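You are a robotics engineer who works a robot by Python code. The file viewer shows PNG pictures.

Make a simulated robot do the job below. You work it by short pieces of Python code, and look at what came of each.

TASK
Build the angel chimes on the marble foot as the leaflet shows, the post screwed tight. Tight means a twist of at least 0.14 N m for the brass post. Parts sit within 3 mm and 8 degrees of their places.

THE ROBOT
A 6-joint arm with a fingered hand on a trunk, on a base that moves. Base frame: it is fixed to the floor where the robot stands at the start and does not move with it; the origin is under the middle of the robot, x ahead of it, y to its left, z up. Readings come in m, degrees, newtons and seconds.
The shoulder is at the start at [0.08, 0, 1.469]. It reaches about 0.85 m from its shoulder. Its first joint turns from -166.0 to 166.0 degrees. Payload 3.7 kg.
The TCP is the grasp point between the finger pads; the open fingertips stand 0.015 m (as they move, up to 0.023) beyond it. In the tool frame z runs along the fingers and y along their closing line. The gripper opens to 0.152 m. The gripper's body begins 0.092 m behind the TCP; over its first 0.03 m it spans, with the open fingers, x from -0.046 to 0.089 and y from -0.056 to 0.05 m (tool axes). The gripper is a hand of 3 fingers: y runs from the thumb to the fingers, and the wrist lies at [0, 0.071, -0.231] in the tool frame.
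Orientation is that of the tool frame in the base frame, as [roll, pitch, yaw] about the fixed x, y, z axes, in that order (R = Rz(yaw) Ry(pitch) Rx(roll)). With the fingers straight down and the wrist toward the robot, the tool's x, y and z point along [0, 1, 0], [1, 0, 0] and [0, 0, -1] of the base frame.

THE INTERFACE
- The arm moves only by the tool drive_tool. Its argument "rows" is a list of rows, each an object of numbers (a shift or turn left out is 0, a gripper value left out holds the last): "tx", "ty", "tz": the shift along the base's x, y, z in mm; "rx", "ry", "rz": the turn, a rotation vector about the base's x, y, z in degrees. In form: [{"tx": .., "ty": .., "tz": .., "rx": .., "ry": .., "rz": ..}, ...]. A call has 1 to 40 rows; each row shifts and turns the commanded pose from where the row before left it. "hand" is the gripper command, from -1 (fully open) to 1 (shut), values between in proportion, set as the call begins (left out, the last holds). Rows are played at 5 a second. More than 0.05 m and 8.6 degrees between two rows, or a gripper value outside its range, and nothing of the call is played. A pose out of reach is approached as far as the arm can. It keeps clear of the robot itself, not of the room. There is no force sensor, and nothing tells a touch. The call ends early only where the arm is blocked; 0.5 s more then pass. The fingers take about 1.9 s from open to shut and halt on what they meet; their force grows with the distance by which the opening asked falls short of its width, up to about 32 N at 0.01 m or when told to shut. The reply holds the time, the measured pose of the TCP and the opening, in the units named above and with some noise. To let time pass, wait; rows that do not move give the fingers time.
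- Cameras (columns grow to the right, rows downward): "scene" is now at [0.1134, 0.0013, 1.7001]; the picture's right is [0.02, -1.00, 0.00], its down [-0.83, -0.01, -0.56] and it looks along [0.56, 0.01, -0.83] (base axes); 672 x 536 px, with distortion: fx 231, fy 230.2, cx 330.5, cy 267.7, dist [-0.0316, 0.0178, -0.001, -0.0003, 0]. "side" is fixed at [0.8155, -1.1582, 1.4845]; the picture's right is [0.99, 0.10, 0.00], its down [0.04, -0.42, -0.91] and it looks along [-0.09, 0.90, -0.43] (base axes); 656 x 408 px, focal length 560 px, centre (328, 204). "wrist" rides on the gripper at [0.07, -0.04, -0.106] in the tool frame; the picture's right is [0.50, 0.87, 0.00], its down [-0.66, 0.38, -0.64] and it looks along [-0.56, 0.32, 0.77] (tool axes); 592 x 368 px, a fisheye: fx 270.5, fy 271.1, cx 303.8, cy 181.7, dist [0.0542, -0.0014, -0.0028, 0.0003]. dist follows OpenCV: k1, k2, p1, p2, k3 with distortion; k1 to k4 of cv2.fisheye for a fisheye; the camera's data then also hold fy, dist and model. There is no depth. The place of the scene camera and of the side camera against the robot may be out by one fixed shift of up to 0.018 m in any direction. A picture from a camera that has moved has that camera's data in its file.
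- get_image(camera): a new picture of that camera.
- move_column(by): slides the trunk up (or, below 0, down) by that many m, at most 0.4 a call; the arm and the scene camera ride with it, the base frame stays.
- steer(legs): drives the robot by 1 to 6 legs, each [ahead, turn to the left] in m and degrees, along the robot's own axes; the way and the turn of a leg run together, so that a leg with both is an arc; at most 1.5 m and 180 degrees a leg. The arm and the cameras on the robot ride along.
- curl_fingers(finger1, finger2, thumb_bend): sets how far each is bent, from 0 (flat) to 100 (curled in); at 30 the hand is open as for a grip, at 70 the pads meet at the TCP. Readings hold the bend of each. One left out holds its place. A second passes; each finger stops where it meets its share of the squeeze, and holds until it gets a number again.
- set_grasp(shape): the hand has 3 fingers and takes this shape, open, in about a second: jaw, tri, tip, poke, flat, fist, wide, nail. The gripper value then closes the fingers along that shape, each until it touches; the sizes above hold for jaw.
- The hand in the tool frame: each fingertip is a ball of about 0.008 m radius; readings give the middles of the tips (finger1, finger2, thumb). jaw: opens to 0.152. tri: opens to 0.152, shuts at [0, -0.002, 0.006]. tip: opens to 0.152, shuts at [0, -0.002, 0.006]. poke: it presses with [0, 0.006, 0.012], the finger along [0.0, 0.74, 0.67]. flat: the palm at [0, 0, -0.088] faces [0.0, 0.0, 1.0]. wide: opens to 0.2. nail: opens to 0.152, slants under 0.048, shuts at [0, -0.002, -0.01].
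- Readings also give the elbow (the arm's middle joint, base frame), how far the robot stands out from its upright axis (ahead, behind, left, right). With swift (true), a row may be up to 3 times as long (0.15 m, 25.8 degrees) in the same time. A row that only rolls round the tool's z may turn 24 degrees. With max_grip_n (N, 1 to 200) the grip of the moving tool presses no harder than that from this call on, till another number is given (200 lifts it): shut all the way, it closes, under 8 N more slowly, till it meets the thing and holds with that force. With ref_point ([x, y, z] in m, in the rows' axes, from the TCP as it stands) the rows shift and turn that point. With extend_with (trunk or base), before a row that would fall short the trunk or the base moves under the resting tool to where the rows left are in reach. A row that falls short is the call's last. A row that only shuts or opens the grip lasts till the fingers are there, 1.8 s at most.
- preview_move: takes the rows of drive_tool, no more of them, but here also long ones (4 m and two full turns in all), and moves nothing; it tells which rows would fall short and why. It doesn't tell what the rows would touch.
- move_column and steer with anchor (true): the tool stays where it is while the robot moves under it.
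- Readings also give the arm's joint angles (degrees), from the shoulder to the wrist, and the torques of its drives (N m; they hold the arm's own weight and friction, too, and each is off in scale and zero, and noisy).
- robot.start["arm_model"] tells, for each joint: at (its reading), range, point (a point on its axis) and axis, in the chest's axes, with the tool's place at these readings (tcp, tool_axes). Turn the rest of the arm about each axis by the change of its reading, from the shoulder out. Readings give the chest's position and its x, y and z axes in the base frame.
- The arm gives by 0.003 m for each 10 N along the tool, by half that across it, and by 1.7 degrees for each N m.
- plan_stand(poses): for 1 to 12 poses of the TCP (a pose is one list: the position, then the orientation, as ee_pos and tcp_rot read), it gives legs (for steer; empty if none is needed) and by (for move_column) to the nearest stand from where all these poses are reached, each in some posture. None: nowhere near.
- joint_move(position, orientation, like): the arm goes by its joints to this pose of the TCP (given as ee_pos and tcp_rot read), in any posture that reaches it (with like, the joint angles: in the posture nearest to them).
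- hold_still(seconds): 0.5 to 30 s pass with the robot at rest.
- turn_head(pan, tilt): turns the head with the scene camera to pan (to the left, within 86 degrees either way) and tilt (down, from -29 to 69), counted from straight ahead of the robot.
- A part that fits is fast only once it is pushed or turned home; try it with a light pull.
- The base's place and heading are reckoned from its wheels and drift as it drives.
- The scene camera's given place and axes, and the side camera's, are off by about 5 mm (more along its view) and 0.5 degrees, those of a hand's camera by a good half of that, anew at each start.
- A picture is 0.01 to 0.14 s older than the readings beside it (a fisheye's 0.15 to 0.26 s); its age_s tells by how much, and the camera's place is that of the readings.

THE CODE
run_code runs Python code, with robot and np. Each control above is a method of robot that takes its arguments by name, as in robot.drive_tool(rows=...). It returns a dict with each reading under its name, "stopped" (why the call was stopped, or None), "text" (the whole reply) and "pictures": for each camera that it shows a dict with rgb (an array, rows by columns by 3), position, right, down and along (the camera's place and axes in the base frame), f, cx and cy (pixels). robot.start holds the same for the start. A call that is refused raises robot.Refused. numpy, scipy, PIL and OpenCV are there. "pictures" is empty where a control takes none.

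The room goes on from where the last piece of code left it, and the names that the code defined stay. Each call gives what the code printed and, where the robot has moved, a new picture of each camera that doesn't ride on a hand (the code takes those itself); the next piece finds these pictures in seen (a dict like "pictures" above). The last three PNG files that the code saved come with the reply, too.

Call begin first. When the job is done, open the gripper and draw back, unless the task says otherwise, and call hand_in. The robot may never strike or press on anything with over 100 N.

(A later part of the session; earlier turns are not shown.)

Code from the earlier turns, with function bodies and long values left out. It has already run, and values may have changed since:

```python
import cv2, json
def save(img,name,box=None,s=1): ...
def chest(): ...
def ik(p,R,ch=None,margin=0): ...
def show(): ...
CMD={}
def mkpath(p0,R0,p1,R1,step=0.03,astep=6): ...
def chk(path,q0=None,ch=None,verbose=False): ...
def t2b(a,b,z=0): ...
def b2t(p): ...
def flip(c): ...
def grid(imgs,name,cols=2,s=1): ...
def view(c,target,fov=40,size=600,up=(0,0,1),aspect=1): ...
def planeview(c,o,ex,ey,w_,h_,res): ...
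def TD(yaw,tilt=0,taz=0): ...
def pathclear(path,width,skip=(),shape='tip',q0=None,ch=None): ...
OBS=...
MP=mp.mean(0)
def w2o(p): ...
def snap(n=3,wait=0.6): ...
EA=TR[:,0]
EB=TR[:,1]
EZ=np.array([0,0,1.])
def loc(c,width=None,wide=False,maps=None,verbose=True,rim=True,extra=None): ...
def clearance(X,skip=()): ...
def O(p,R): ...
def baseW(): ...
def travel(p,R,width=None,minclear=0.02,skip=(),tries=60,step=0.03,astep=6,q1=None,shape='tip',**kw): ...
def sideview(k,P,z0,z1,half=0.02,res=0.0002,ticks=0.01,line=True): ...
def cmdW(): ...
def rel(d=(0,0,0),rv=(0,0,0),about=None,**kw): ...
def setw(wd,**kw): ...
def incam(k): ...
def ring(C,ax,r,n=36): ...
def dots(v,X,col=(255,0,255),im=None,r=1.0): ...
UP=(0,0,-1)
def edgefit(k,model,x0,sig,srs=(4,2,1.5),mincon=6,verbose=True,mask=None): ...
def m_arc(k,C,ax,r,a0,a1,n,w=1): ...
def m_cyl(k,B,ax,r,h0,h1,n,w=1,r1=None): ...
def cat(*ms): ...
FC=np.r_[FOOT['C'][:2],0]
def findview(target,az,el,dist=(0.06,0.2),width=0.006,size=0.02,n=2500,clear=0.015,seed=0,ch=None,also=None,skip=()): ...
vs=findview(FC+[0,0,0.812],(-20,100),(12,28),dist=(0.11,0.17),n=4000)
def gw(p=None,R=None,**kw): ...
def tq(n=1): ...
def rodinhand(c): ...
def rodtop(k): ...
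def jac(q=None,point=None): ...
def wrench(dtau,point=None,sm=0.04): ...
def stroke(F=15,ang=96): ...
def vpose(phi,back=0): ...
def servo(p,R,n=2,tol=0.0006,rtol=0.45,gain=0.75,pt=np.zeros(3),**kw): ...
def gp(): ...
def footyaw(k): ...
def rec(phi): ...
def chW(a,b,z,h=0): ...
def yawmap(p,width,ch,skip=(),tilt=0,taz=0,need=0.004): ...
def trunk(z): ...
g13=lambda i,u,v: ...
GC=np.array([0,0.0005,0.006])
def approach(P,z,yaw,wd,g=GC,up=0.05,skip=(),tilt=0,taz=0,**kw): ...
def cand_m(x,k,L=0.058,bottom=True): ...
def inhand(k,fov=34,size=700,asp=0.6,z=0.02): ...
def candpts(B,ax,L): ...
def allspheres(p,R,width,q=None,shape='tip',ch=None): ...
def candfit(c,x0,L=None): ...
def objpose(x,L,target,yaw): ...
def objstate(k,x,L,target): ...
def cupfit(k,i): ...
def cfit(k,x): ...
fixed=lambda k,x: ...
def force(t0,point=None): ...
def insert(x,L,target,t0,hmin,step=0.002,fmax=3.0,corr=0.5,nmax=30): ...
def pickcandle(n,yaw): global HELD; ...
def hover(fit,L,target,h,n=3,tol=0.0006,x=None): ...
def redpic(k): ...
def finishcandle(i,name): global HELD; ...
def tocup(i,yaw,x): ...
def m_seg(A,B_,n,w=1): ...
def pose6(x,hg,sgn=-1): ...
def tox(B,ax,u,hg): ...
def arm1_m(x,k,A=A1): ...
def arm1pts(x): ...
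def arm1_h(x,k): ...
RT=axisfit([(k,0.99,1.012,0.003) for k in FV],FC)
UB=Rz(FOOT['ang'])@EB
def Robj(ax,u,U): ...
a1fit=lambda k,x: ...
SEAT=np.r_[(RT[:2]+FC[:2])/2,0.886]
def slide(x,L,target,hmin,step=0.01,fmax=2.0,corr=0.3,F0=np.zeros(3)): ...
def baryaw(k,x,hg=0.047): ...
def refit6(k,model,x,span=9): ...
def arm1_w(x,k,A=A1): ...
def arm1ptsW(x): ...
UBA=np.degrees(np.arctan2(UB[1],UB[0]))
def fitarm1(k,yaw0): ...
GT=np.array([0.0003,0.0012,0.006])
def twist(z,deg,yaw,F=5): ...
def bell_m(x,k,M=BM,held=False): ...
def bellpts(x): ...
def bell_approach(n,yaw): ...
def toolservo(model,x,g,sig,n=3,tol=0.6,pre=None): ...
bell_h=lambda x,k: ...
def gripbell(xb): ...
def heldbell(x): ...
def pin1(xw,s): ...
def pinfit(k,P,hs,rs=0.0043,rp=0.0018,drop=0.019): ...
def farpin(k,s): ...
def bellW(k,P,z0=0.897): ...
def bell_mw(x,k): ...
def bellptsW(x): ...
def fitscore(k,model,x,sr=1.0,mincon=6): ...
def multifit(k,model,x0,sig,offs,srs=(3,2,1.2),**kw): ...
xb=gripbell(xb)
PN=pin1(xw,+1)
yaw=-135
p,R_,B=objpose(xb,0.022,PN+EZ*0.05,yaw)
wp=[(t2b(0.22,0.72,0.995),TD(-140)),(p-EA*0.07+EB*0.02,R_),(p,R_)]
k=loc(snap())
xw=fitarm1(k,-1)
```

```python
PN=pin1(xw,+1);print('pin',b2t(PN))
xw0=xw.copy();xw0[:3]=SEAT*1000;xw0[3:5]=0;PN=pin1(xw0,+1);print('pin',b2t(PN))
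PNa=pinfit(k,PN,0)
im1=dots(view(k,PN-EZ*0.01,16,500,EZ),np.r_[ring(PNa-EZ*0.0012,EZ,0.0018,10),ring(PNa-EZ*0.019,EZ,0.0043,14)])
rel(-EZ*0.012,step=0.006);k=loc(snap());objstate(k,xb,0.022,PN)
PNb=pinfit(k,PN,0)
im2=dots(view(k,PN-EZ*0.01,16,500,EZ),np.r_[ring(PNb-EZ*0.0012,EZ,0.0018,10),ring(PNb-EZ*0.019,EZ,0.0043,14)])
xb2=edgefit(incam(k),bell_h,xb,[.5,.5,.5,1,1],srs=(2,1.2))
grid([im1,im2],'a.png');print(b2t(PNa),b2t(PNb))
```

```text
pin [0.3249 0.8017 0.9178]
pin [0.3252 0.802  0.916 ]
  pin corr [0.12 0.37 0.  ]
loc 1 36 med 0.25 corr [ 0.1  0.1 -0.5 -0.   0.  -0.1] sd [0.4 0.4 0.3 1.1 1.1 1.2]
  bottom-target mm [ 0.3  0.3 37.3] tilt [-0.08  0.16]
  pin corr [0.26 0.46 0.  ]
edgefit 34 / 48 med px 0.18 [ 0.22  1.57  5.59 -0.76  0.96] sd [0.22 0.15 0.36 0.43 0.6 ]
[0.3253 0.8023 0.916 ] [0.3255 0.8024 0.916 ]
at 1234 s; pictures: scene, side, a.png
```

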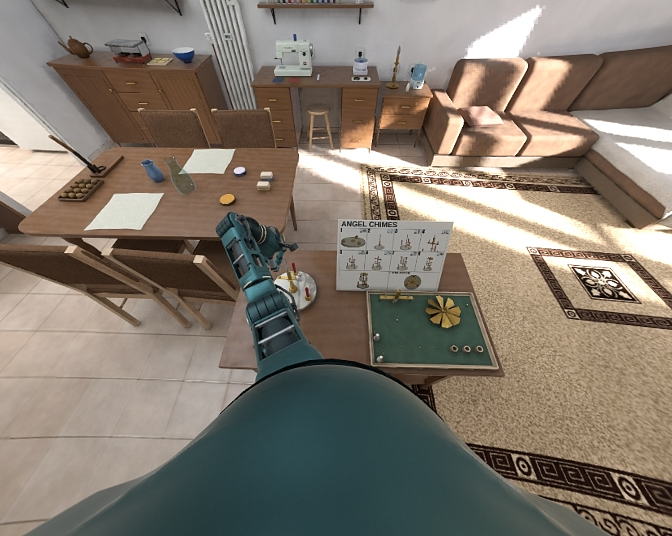

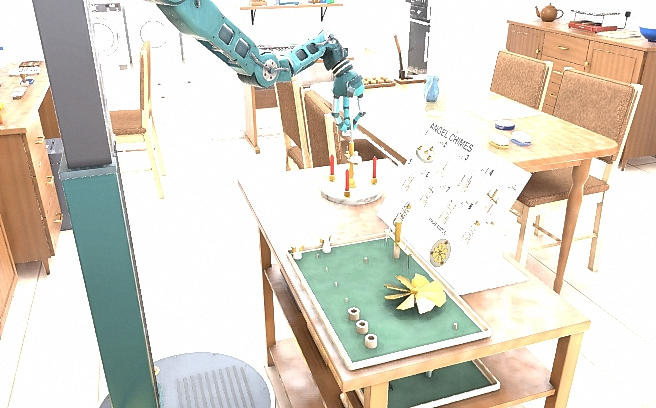

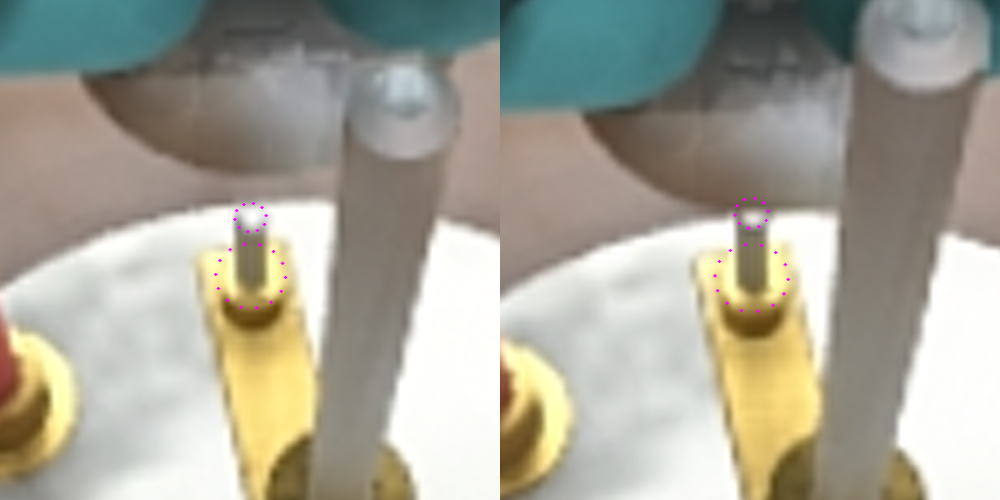

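```python
xb=np.array([0.27,1.63,5.66,-0.46,-0.03]);PN2=t2b(0.3254,0.8020,0.916)
rel(-EZ*0.025,step=0.006)
k,_,Bw,aw=hover(fixed,0.022,PN2,0.003,x=xb,tol=0.0005)
t0=tq(2)
k,d,F=insert(xb,0.022,PN2,t0,-0.012,corr=0.4,fmax=1)
save(view(k,PN2+EZ*0.03,50,700,EZ)['rgb'],'a.png');show()
```

```text
bottom-target mm [ 1.9 -0.4 11.8] tilt [-0.65  0.91]
  bottom-target mm [-0.9 -0.6  3.6] tilt [-0.75  0.8 ]
  bottom-target mm [-0.5 -0.3  2.5] tilt [-0.66  0.82]
  bottom-target mm [ 0.6 -0.2  3.3] tilt [-0.66  0.85]
  at [ 0.6 -0.1  3.3] F [ 0.  -0.  -0.1]
  at [-0.7  0.2  2. ] F [ 0.1 -0.1  0. ]
  at [-0.2  0.7  0.2] F [ 0.  -0.1  0.1]
  at [-0.5 -0.  -3.2] F [-0.  -0.1 -0.2]
  at [ 0.6 -0.3 -4.6] F [ 0.  -0.  -0.1]
  at [ 0.6 -0.7 -5.2] F [0.  0.1 0.1]
  at [-0.7  0.  -8.3] F [ 0.  -0.   0.1]
  at [  0.1   0.6 -10.8] F [-0.1 -0.  -0.1]
  at [  0.4   0.4 -12. ] F [ 0.   0.  -0.1]
t 1253.0 pos [0.7229, 0.4559, 0.9318] rot [-178.9, 0.4, -109.4] w 0.0083 q [-30.4, 42.5, 0.0, 50.2, -39.8, -82.0, -102.8] base [0.2826, 0.0156, 25.2] chz 1.4121 stopped None
at 1253 s; pictures: scene, side, a.png
```

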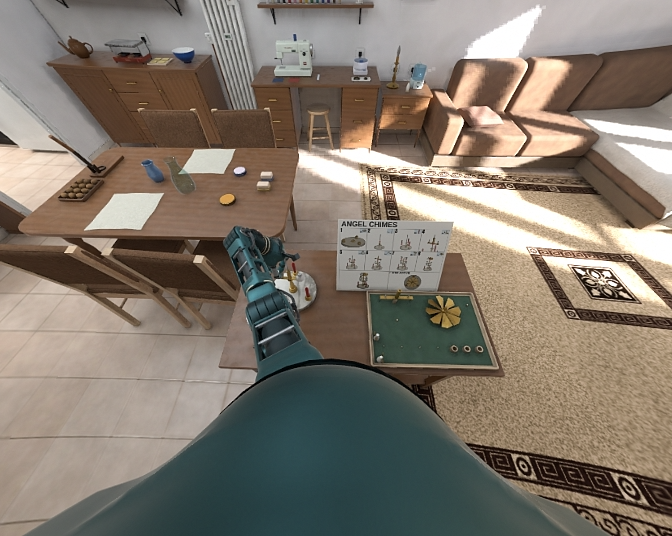

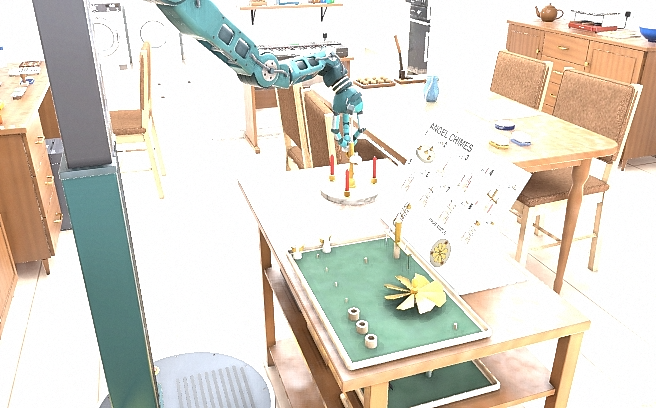

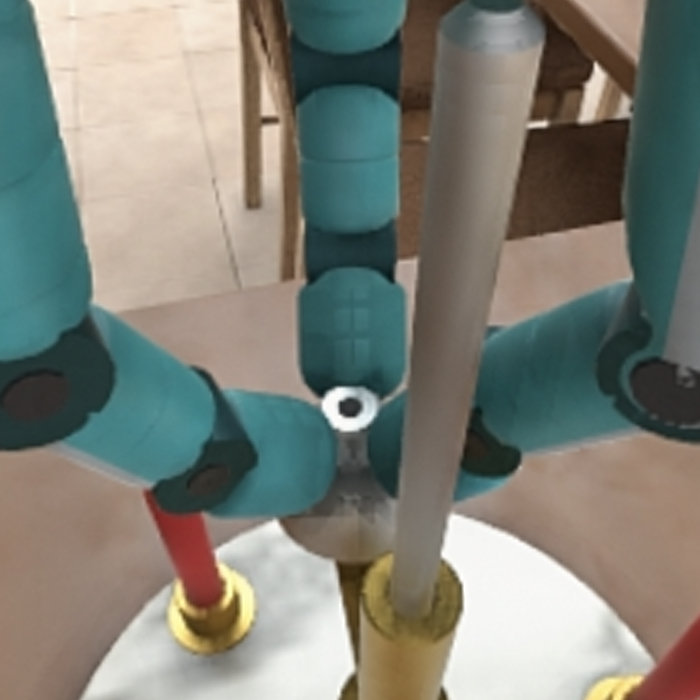

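```python
im0=flip(k) if False else k['rgb']
rt=k['Rt'].T@(RT-k['pt']);print('rod tip in tool',(rt*1000).round(1))
v=view(k,RT,60,600,EZ);
t0=tq(2)
for dd in(0.002,-0.002,-0.002,0.002):
    rel(EB*dd,step=0.001);kk=loc(snap(2,0.4),verbose=False);Bw,aw=objstate(kk,xb,0.022,PN2);print('   F',force(t0,w2o(Bw)).round(1), edgefit(incam(kk),bell_h,xb,[1,1,.5,3,3],srs=(3,1.5),verbose=False).round(1))
save(dots(v,RT[None]),'a.png')
```

```text
rod tip in tool [ 29.9 -27.2 -88.5]
Traceback (most recent call last):
  File "code129", line 6, in <module>
    rel(EB*dd,step=0.001);kk=loc(snap(2,0.4),verbose=False);Bw,aw=objstate(kk,xb,0.022,PN2);print('   F',force(t0,w2o(Bw)).round(1), edgefit(incam(kk),bell_h,xb,[1,1,.5,3,3],srs=(3,1.5),verbose=False).round(1))
                                 ~~~~^^^^^^^
Refused: 0.4 is not a number from 0.5 to 30
at 1255 s; pictures: scene, side
```

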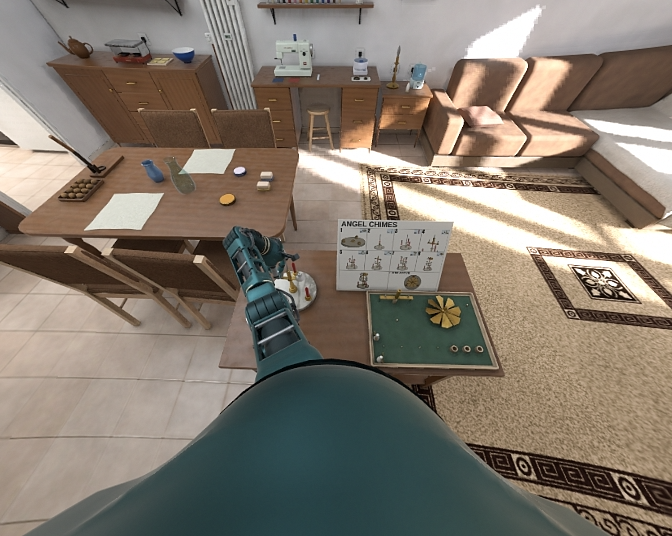

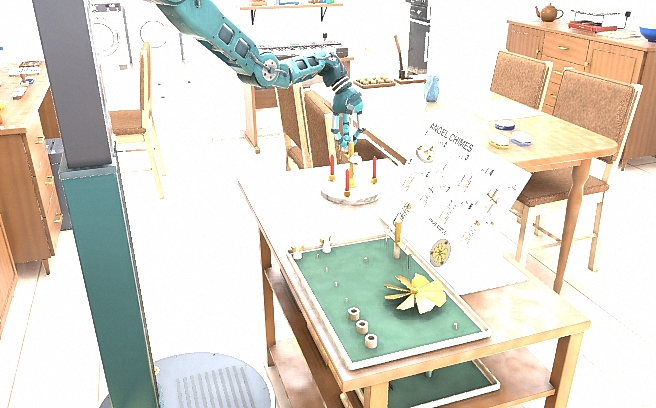

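```python
for dd in(0,-0.002,-0.002,0.002):
    if dd: rel(EB*dd,step=0.001)
    kk=loc(snap(2,0.5),verbose=False);Bw,aw=objstate(kk,xb,0.022,PN2);print('   F',force(t0,w2o(Bw)).round(1), edgefit(incam(kk),bell_h,xb,[1,1,.5,3,3],srs=(3,1.5),verbose=False).round(1))
save(dots(v,RT[None]),'a.png')
```

```text
bottom-target mm [  0.1   1.5 -12.2] tilt [-0.76  0.81]
   F [0.2 0.9 0. ] [ 0.6  1.1  5.4 -2.3  3.7]
  bottom-target mm [  0.2  -0.3 -11.5] tilt [-0.71  0.76]
   F [0.1 0.  0. ] [ 0.3  1.3  5.7 -0.2  1.6]
  bottom-target mm [ -0.7  -1.7 -11.7] tilt [-0.64  0.81]
   F [-0.1 -0.4 -0.1] [ 0.   1.4  5.7  1.6 -0.2]
  bottom-target mm [  0.1  -0.6 -12.4] tilt [-0.75  0.83]
   F [ 0.1 -0.  -0.2] [0.5 1.8 5.6 0.1 0.2]
at 1262 s; pictures: scene, side, a.png
```

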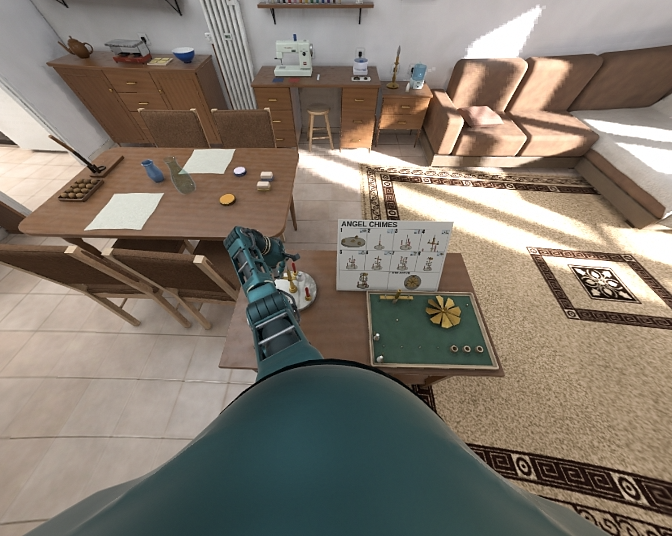

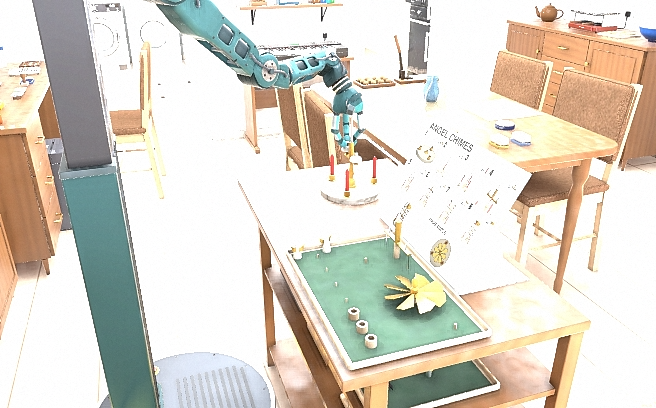

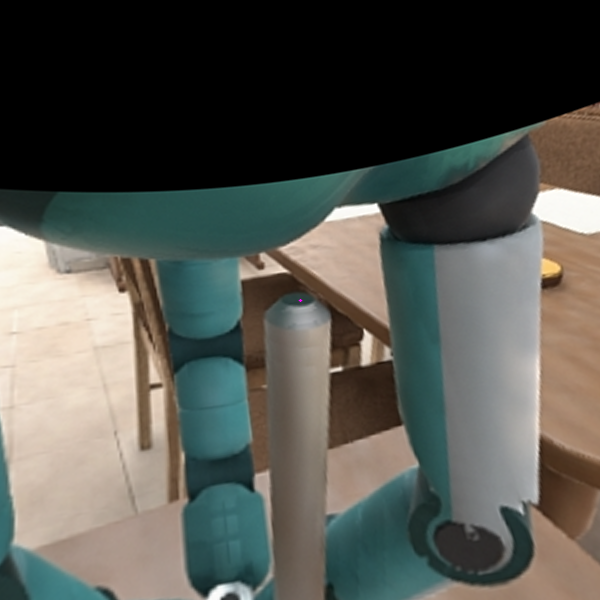

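```python
t0=tq(2)
k,d,F=insert(xb,0.022,PN2,t0,-0.0150,step=0.0015,corr=0.3,fmax=0.8,nmax=4)
setw(0.024);HELD=np.zeros((0,4))
k=loc(snap(),verbose=False);x=bellW(k,PN2);show()
grid([dots(view(k,PN2,35,600,EZ),bellptsW(x)),view(k,RT,60,600,EZ)['rgb']],'a.png')
```

```text
at [  0.1  -0.5 -12.4] F [ 0.1 -0.  -0.2]
  at [  0.4  -0.5 -13.5] F [ 0.1 -0.1  0. ]
  at [  0.   -0.2 -15.4] F [ 0.  -0.  -0.1]
edgefit 32 / 48 med px 0.23 [724.24 451.68 896.43  -1.39   2.63] sd [0.26 0.3  0.85 0.66 1.01]
bell bottom vs pin [  0.1  -0.  896.4]
t 1268.3 pos [0.7228, 0.4544, 0.929] rot [-178.9, 0.4, -109.4] w 0.0228 q [-30.3, 42.4, 0.0, 49.6, -39.8, -81.5, -102.4] base [0.2826, 0.0157, 25.2] chz 1.412 stopped None
at 1268 s; pictures: scene, side, a.png
```

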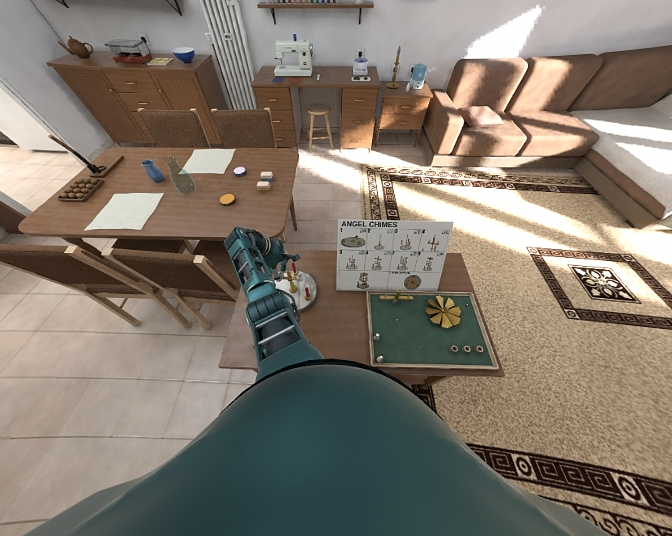

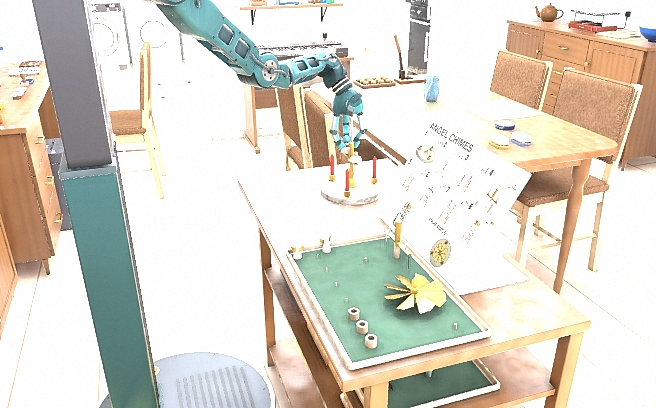

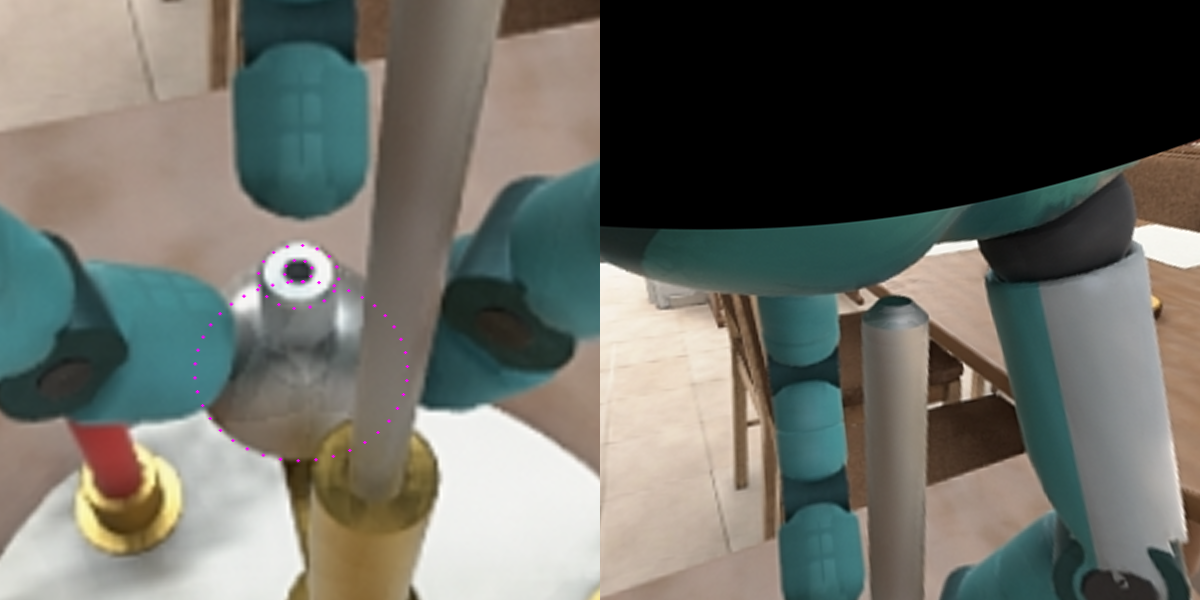

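```python
rel(EZ*0.02,step=0.005);rel(EZ*0.04,step=0.01)
OBS['bellL']=('c',0.3254,0.802,0.018,0.893,0.91);OBS['bellLk']=('c',0.3254,0.802,0.006,0.89,0.923)
k=loc(snap(),verbose=False);x=bellW(k,PN2);xw=fitarm1(k,-2)
pc,Rc=cmdW();p1=pc-EA*0.07+EB*0.02
path=mkpath(CMD['p'],CMD['R'],*O(p1,Rc),0.01);ok=chk(path);cl=pathclear(path,0.024);print(ok,cl)
assert ok[0] and cl[0]>0.01
gw(p1,Rc,step=0.012)
vs=findview(t2b(*b2t(FC)[:2],0.91) if np.ndim(FC) and len(FC)==3 else SEAT+EZ*0.02,(-25,25),(0,18),dist=(0.10,0.2),width=0.024,size=0.05,n=2500,clear=0.025)
print(len(vs))
for o in vs[:5]: print(round(o[1],3),b2t(o[2]),o[4].round(0))
```

```text
edgefit 37 / 48 med px 0.09 [724.28 451.66 896.95  -0.63   0.81] sd [0.18 0.34 1.24 0.41 0.83]
bell bottom vs pin [  0.1  -0.1 897. ]
arm1 offset [-0.2  0.2  2. ] tilt [ 0.3 -1.1] yaw -0.7
(True, 'margin 13 maxstep 2', array([ -36.9316,   33.7168,    0.    ,   79.7531,  -41.5048, -102.2903, -111.001 ])) (0.0054, 'post', 2)
Traceback (most recent call last):
  File "code132", line 6, in <module>
    assert ok[0] and cl[0]>0.01
           ^^^^^^^^^^^^^^^^^^^^
AssertionError
at 1271 s; pictures: scene, side
```

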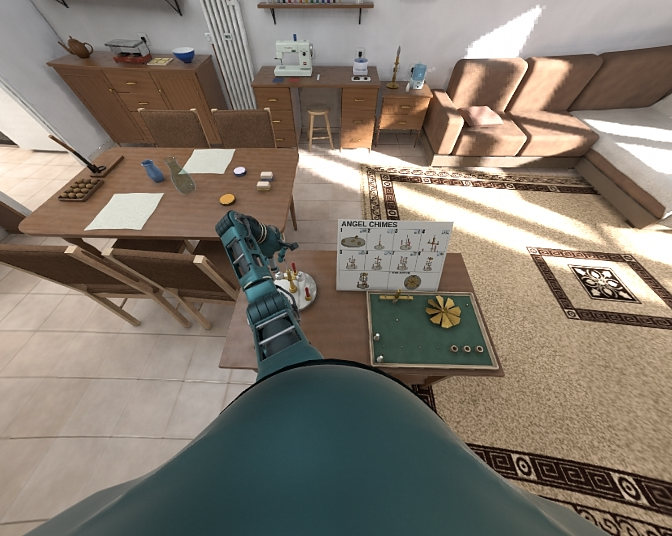

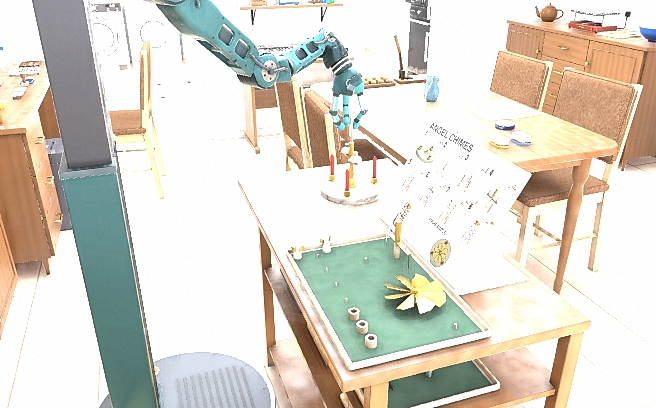

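```python
for d in (EB*0.035-EA*0.005,-EA*0.09):
    pc,Rc=cmdW();p1=pc+d
    path=mkpath(CMD['p'],CMD['R'],*O(p1,Rc),0.005);ok=chk(path);cl=pathclear(path,0.024);print(ok,cl)
    assert ok[0] and cl[0]>0.01
    gw(p1,Rc,step=0.012)
vs=findview(SEAT+EZ*0.02,(-25,25),(0,18),dist=(0.10,0.2),width=0.024,size=0.05,n=2500,clear=0.025)
print(len(vs))
for o in vs[:5]: print(round(o[1],3),b2t(o[2]),o[4].round(0))
```

```text
(True, 'margin 23 maxstep 1', array([ -34.0035,   46.2517,    0.    ,   55.3517,  -39.9372,  -91.4651, -105.3487])) (0.019, 'post', 0)
(True, 'margin 10 maxstep 2', array([ -40.2304,   31.9326,    0.    ,   83.0826,  -42.5485, -105.4464, -109.7526])) (0.0297, 'post', 5)
135
0.174 [0.2262 0.8274 0.9171] [-37.   3.   0. 100. -38. -68. -76.]
0.175 [0.2226 0.8136 0.8716] [-48.   6.   0.  82. -67. -70. -71.]
0.173 [0.2824 0.6697 0.9662] [-38.   9.   0.  80. -67. -97.  13.]
0.175 [0.2197 0.7844 0.8535] [-51.   8.   0.  70. -81. -70. -78.]
0.176 [0.2772 0.8637 0.9568] [-41.  13.   0.  92. -38. -84. -32.]
at 1274 s; pictures: scene, side
```

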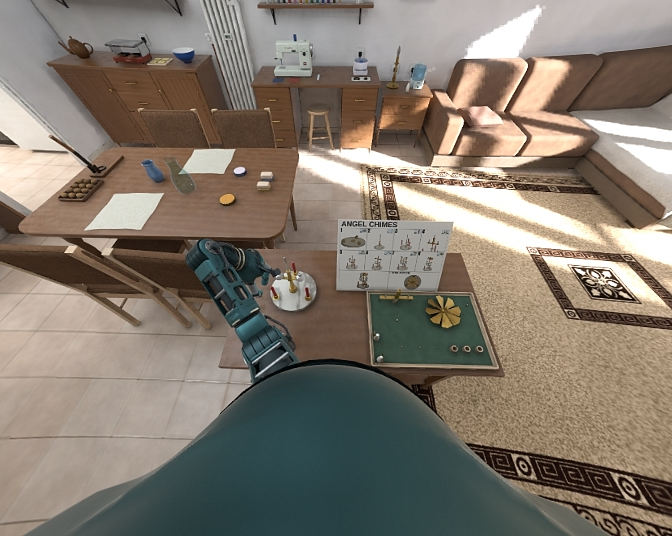

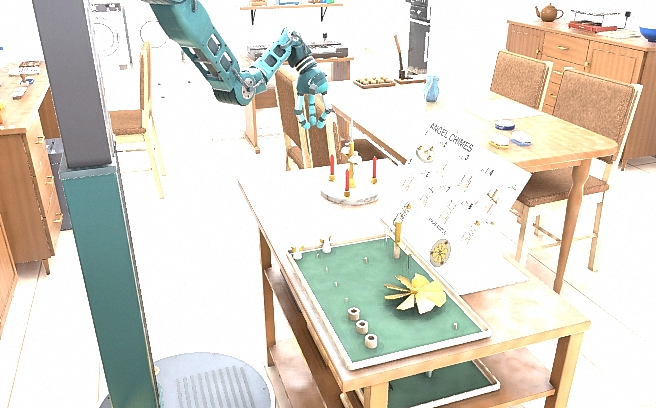

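```python
VFRONT=vs[0]
travel(VFRONT[2],VFRONT[3],step=0.02,minclear=0.025)
k=loc(snap(4));print(b2t(k['position']));kfront1=k
save(sideview(k,SEAT,0.86,0.96,half=0.075,res=0.00013),'a.png')
```

```text
loc 2 20 med 0.25 corr [-0.6  0.7 -1.  -0.1  0.8  0.5] sd [0.3 0.5 0.5 1.1 1.1 1.1]
[0.1653 0.7176 0.9543]
at 1277 s; pictures: scene, side, a.png
```

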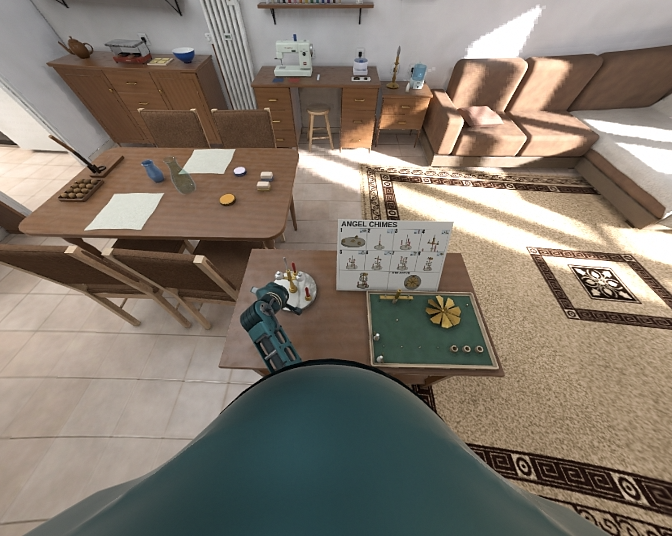

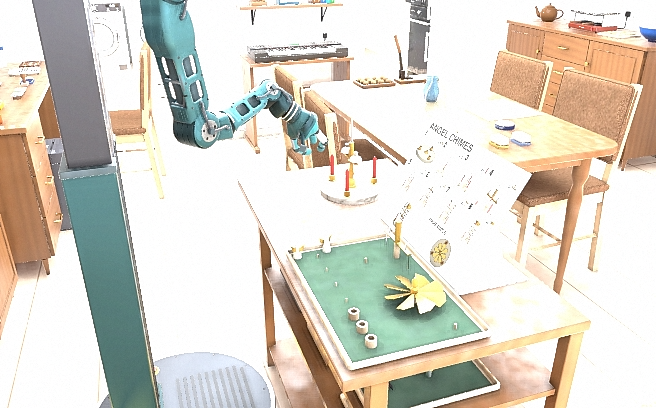

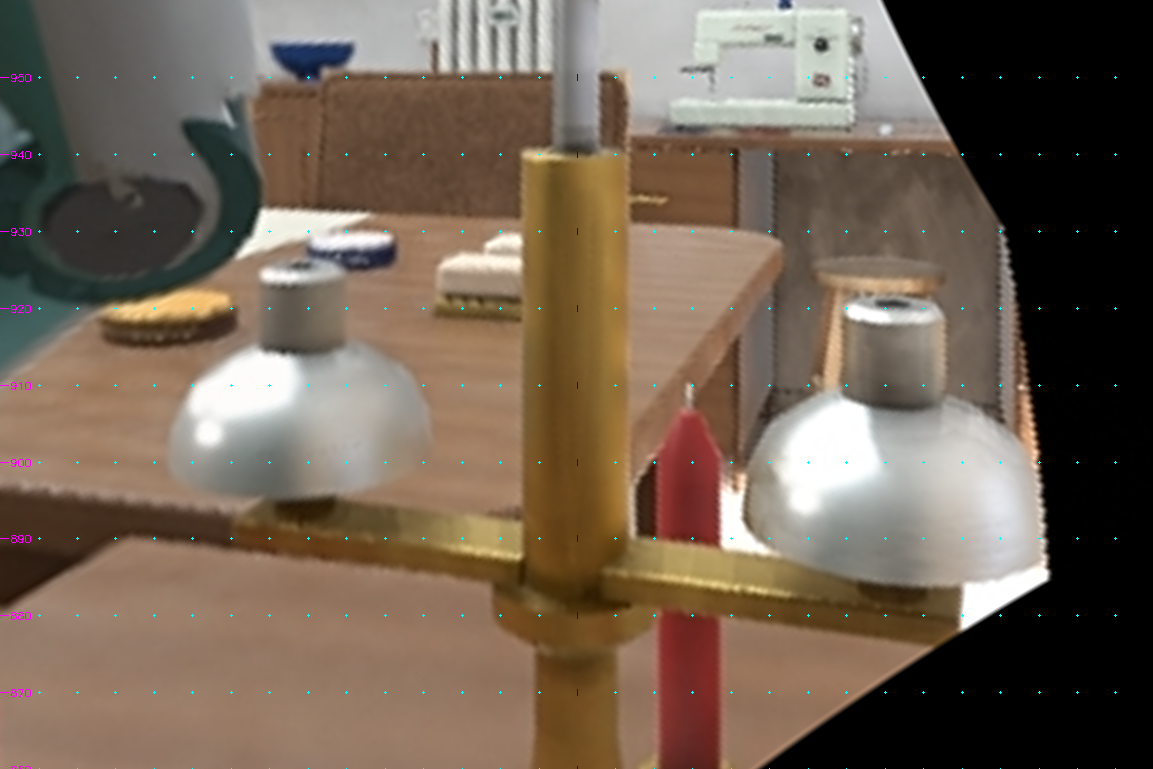

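```python
travel(t2b(0.18,0.7,0.98),TD(-130),step=0.025,minclear=0.025)
travel(t2b(0.2,0.56,0.99),TD(-150),step=0.025)
A2C=t2b(0.2798,0.3484,0.835)
vs=findview(A2C,(-12,12),(12,28),dist=(0.12,0.2),width=0.024,size=0.055,n=4000,clear=0.025)
print(len(vs))
for o in vs[:8]: print(round(o[1],3),b2t(o[2]),o[4].round(0),b2t(o[2]+o[3]@MP))
```

```text
85
0.191 [0.2015 0.4382 0.8856] [  40.    1.    0.   97.   16.  -61. -130.] [0.1008 0.3503 0.902 ]
0.191 [0.1847 0.2715 0.8769] [ 31.  15.   0.  81. -33. -95. -27.] [0.1071 0.3764 0.9106]
0.191 [0.2271 0.4336 0.9172] [  40.    8.    0.   95.   15.  -76. -110.] [0.1104 0.3665 0.9222]
0.192 [0.2125 0.4433 0.8922] [  38.    0.    0.   99.   11.  -62. -119.] [0.1022 0.3669 0.9046]
0.19 [0.235  0.2646 0.9218] [ 26.   8.   0.  85. -56. -65. -38.] [0.1121 0.3198 0.9191]
0.19 [0.2029 0.2845 0.9167] [ 18.  10.   0.  82. -58. -89. -20.] [0.1094 0.3815 0.9133]
0.192 [0.187  0.2736 0.887 ] [ 28.  14.   0.  82. -39. -95. -26.] [0.1075 0.3792 0.9131]
0.191 [0.2072 0.4184 0.9164] [  50.    9.    0.   86.   33.  -73. -127.] [0.0983 0.3419 0.8955]
at 1280 s; pictures: scene, side
```

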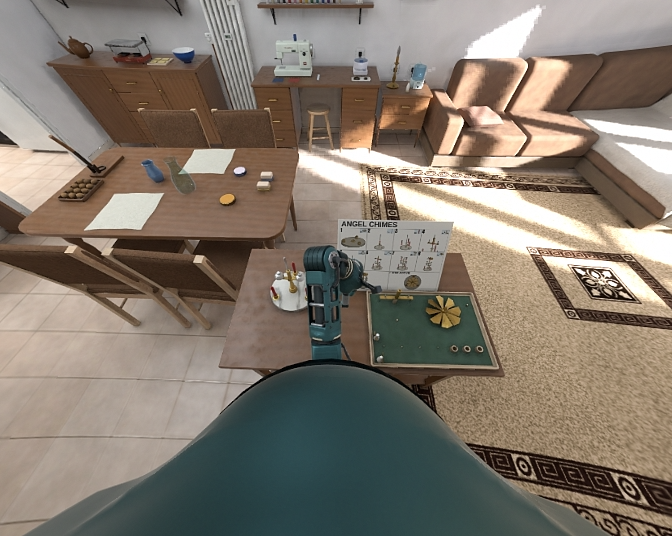

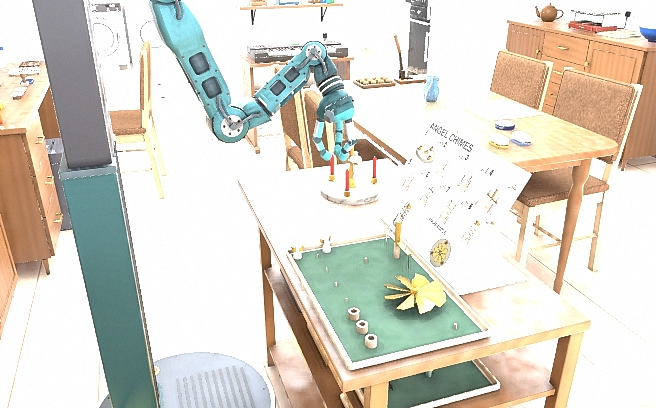

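```python
o=vs[2]
travel(o[2],o[3],step=0.02,minclear=0.03)
k=loc(snap(4),rim=False);print(b2t(k['position']));ka2=k
im=planeview(k,t2b(0.2798,0.3484+0.08,0.895),-EB,-EZ,0.16,0.115,0.00013).copy()
for z in np.arange(0.79,0.891,0.01):
    v=int((0.895-z)/0.00013);cv2.putText(im,'%d'%round(z*1000),(2,v+4),0,0.4,(255,0,255),1)
    for s in np.arange(-0.07,0.071,0.01): cv2.circle(im,(int((0.08-s)/0.00013),v),1,(0,255,255),-1)
save(im,'a.png');save(k['rgb'],'b.png',None,1.6)
```

```text
loc 31 0 med 0.15 corr [-1.3  0.5  0.3  2.   0.5 -0.6] sd [0.1 0.2 0.2 0.3 0.6 0.6]
[0.1081 0.3689 0.922 ]
at 1284 s; pictures: scene, side, a.png, b.png
```

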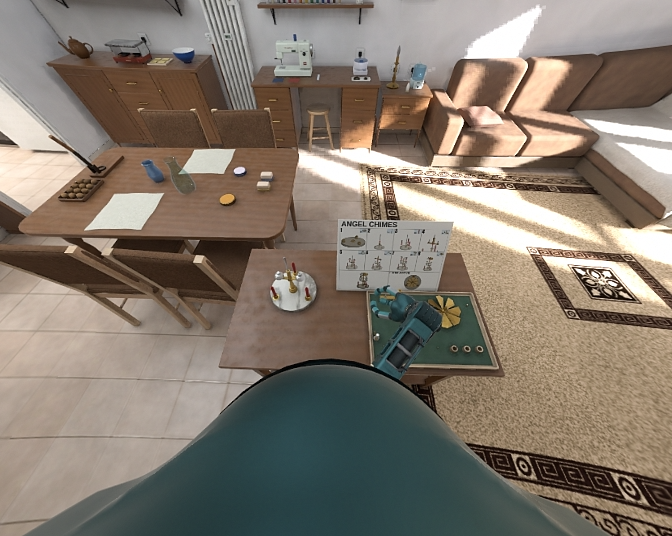

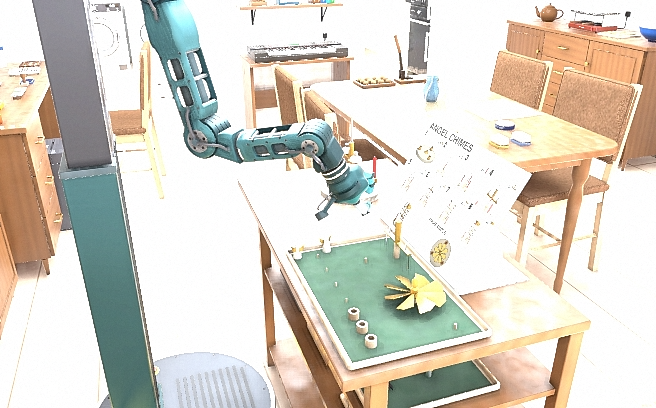

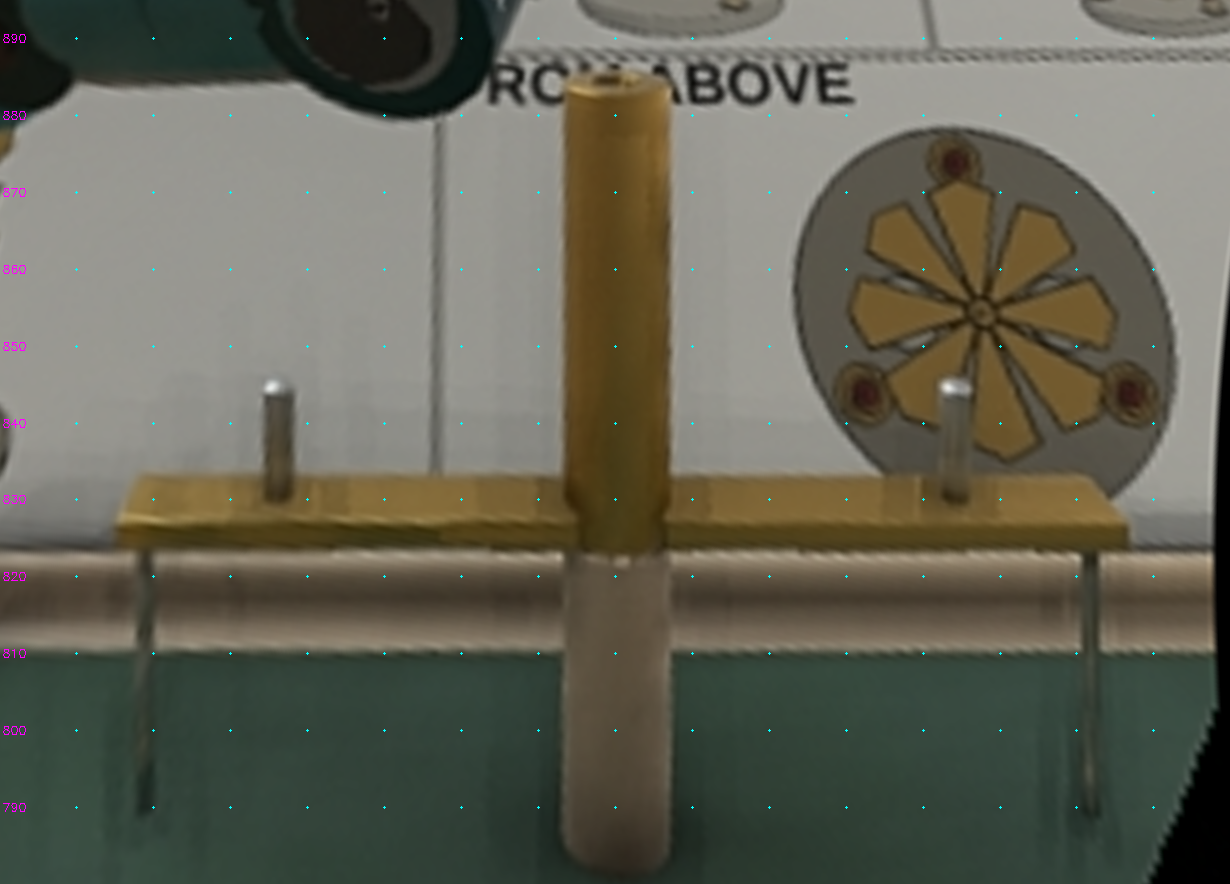

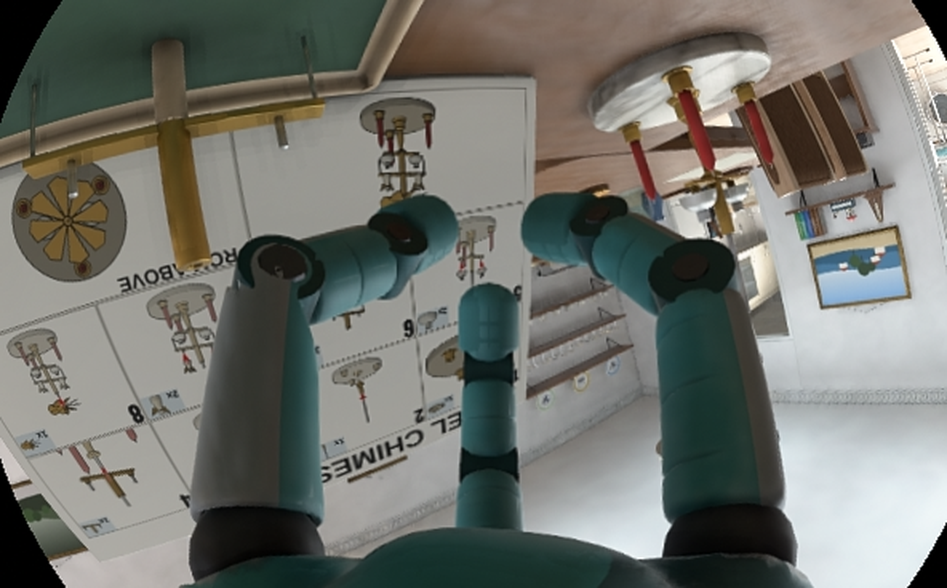

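```python
print(GT,GC,UBA,UB,UP)
A2=dict(L=57.6,ro=6.75,ri=3.35,hb=3.1,wb=5.9,lb=64.0,d=44.0,rp=1.9,hp=18.5,ds=61.3,ls=38.0)
def arm2_geo(B,ax,u,v,k,A,held=False):
    p={a:b*1e-3 for a,b in A.items()};T=B+ax*p['hb'];e=np.sign((k['position']-B)@v)
    ms=[m_arc(k,B+ax*p['L'],ax,p['ro'],95,265,14),m_arc(k,B+ax*p['L'],ax,p['ro'],-50,50,7),m_arc(k,B+ax*p['L'],ax,p['ri'],0,330,12)]
    ms+=[m_cyl(k,B,ax,p['ro'],0.008,0.014 if held else 0.05,3 if held else 8,0.7)]
    for s in(-1,1):
        ms+=[m_seg(T+s*u*0.016-e*v*p['wb'],T+s*u*0.036-e*v*p['wb'],6),m_seg(T+s*u*0.053-e*v*p['wb'],T+s*u*0.062-e*v*p['wb'],3),m_seg(B+s*u*0.012+e*v*p['wb'],B+s*u*0.055+e*v*p['wb'],10,0.7)]
        ms+=[m_cyl(k,B+s*u*p['d'],ax,p['rp'],0.008,0.016,4,0.7)]
        far=(k['position']-B)@(s*u)<p['lb'];h=T if far else B
        ms+=[m_seg(h+s*u*p['lb']-v*0.004,h+s*u*p['lb']+v*0.004,4,0.7)]
    return cat(*ms)
def arm2_pts(B,ax,u,v,A=A2):
    p={a:b*1e-3 for a,b in A.items()};T=B+ax*p['hb']
    return np.r_[ring(B+ax*p['L'],ax,p['ro'],20),ring(B,ax,p['ro'],12),[B+s*u*p['d']+ax*h for s in(-1,1) for h in(p['hb'],p['hp'])],[B+s*u*p['ds']-ax*h for s in(-1,1) for h in np.linspace(0.01,p['ls'],4)],[T+u*a+v*b for a in np.linspace(-p['lb'],p['lb'],22) for b in(-p['wb'],p['wb'])]]
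arm2_w=lambda x,k:arm2_geo(*pose6(x,0,1),k,A2)
arm2_t=lambda x,k:arm2_geo(*pose6(x,0.05),k,A2)
arm2_h=lambda x,k:arm2_geo(*pose6(x,0.05),k,A2,True)
x2w=edgefit(ka2,arm2_w,np.r_[t2b(0.2798,0.3484,0.8265)*1000,0,0,UBA],[1,1,1,.5,.5,3],srs=(3,2,1.2))
print(b2t(x2w[:3]*1e-3),x2w[5]-UBA)
save(dots(view(ka2,A2C,45,800,EZ,1.3),arm2_pts(*pose6(x2w,0,1))),'a.png')
OBS['arm2']=('b',np.array([0.2798,0.3484,0.815]),np.array([0.006,0.065,0.031]))
for z in(1.41,1.44,1.47):
    ch=chW(*baseW()[:2],z) if False else (chest()[0]+EZ*(z-chest()[0][2]),chest()[1])
    print(z,'pick ',yawmap(t2b(0.2798,0.3484,0.882),0.035,ch,('arm2t',)))
    print(z,'lift ',yawmap(t2b(0.2798,0.3484,0.94),0.035,ch,('arm2t',)))
    print(z,'hover',yawmap(RT+EZ*0.075,0.012,ch))
    print(z,'seat ',yawmap(np.r_[RT[:2],0.9965],0.035,ch,('post',)))
```

```text
[0.0003 0.0012 0.006 ] [0.     0.0005 0.006 ] 114.39000000000001 [-0.4129  0.9108  0.    ] (0, 0, -1)
edgefit 103 / 111 med px 0.18 [872.84  20.55 826.91  -0.74  -0.22 114.44] sd [0.21 0.1  0.1  0.25 0.14 0.24]
[0.2799 0.3482 0.8269] 0.047288493890093264
1.41 pick  |...ooo|oooooo|..oooo|oooo..|......|.
1.41 lift  |oooooo|oooooo|..oooo|oooooo|o.....|.
1.41 hover |......|....oo|oooo..|.ooooo|o.....|.
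1.41 seat  |......|.ooooo|oooo..|oooooo|oooo..|.
1.44 pick  |....oo|oooooo|.ooooo|ooo...|......|.
1.44 lift  |..oooo|oooooo|..oooo|oooooo|......|.
1.44 hover |......|...ooo|oooo..|.ooooo|oo....|.
1.44 seat  |.....o|oooooo|oooo..|oooooo|ooooo.|.
1.47 pick  |......|oooooo|.ooooo|o.....|......|.
1.47 lift  |...ooo|oooooo|..oooo|oooo..|......|.
1.47 hover |......|..oooo|oooo..|.ooooo|ooo...|.
1.47 seat  |......|.ooooo|ooooo.|oooooo|oooo..|.
at 1284 s; pictures: a.png
```

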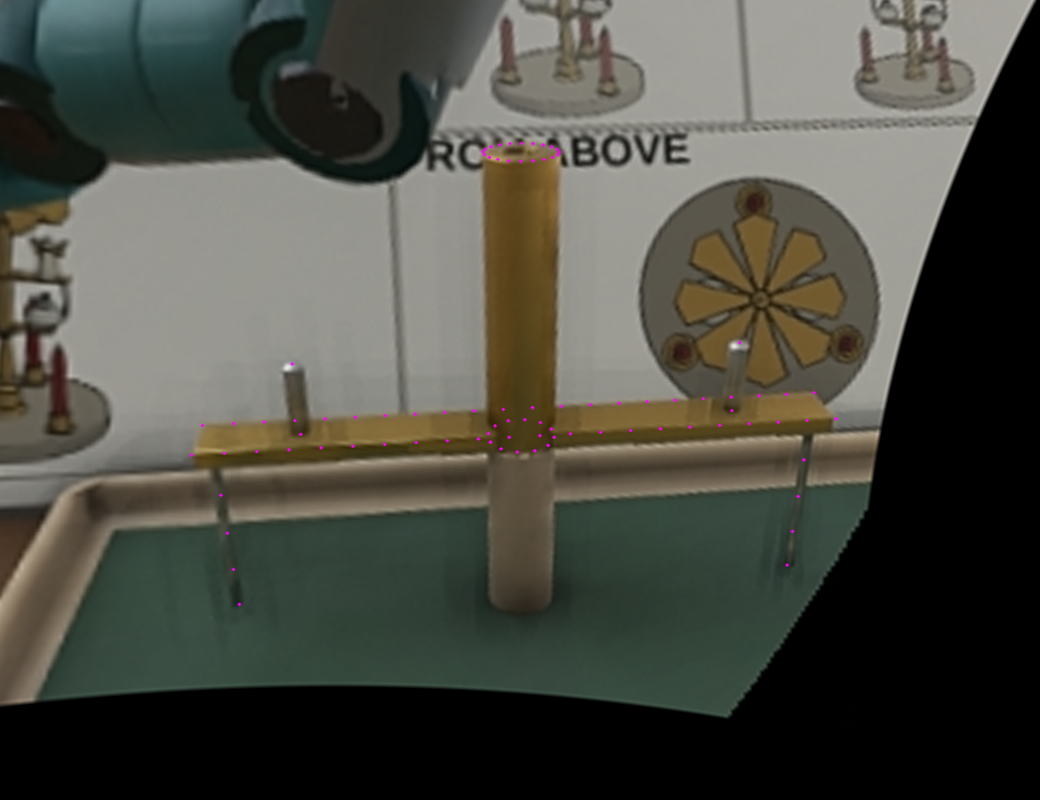

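```python
travel(t2b(0.2,0.42,0.98),TD(-150),step=0.02,minclear=0.03)
trunk(1.455);setw(0.035)
P2=x2w[:3]*1e-3;R=TD(-150)
travel(np.r_[P2[:2],0.915]-R@GT,R,step=0.015)
k=servo(np.r_[P2[:2],0.915]-R@GT,R,n=1,tol=0.001,pt=GT,rim=False)
def w2tool6(k,xw_,hg):
    B,ax,u,v=pose6(xw_,0,1);Rt=k['Rt'].T;return tox(Rt@(B-k['pt']),Rt@ax,Rt@u,hg)
x2w[3:5]=0
x0=w2tool6(k,x2w,0.05);print(x0.round(1))
x2=multifit(incam(k),arm2_t,x0,[1.5,1.5,1,.3,.3,1.5],[(a,b,0) for a in(-1.5,0,1.5) for b in(-1.5,0,1.5)])
save(dots(inhand(k,56,800,1,0.06),arm2_pts(*pose6(x2,0.05))),'a.png');show()
```

```text
err mm [ 0.8 -2.   0.8] deg [-0.16  0.03  0.28] n 20
  err mm [ 0.1  0.1 -1.4] deg [-0.2  -0.    0.22] n 19
[  0.3   1.1  45.5  -0.1   0.2 120.1]
   9.55 [  0.3   1.1  45.7  -0.    0.1 120.1]
   9.54 [  0.3   1.   45.6   0.    0.1 120.1]
   9.54 [  0.3   1.   45.6   0.    0.2 120.1]
t 1292.5 pos [0.875, 0.0249, 0.9217] rot [179.8, 0.0, -125.0] w 0.0337 q [23.4, 28.8, 0.0, 65.1, -25.6, -62.7, -137.5] base [0.2826, 0.0158, 25.2] chz 1.4522 stopped None
at 1293 s; pictures: scene, side, a.png
```

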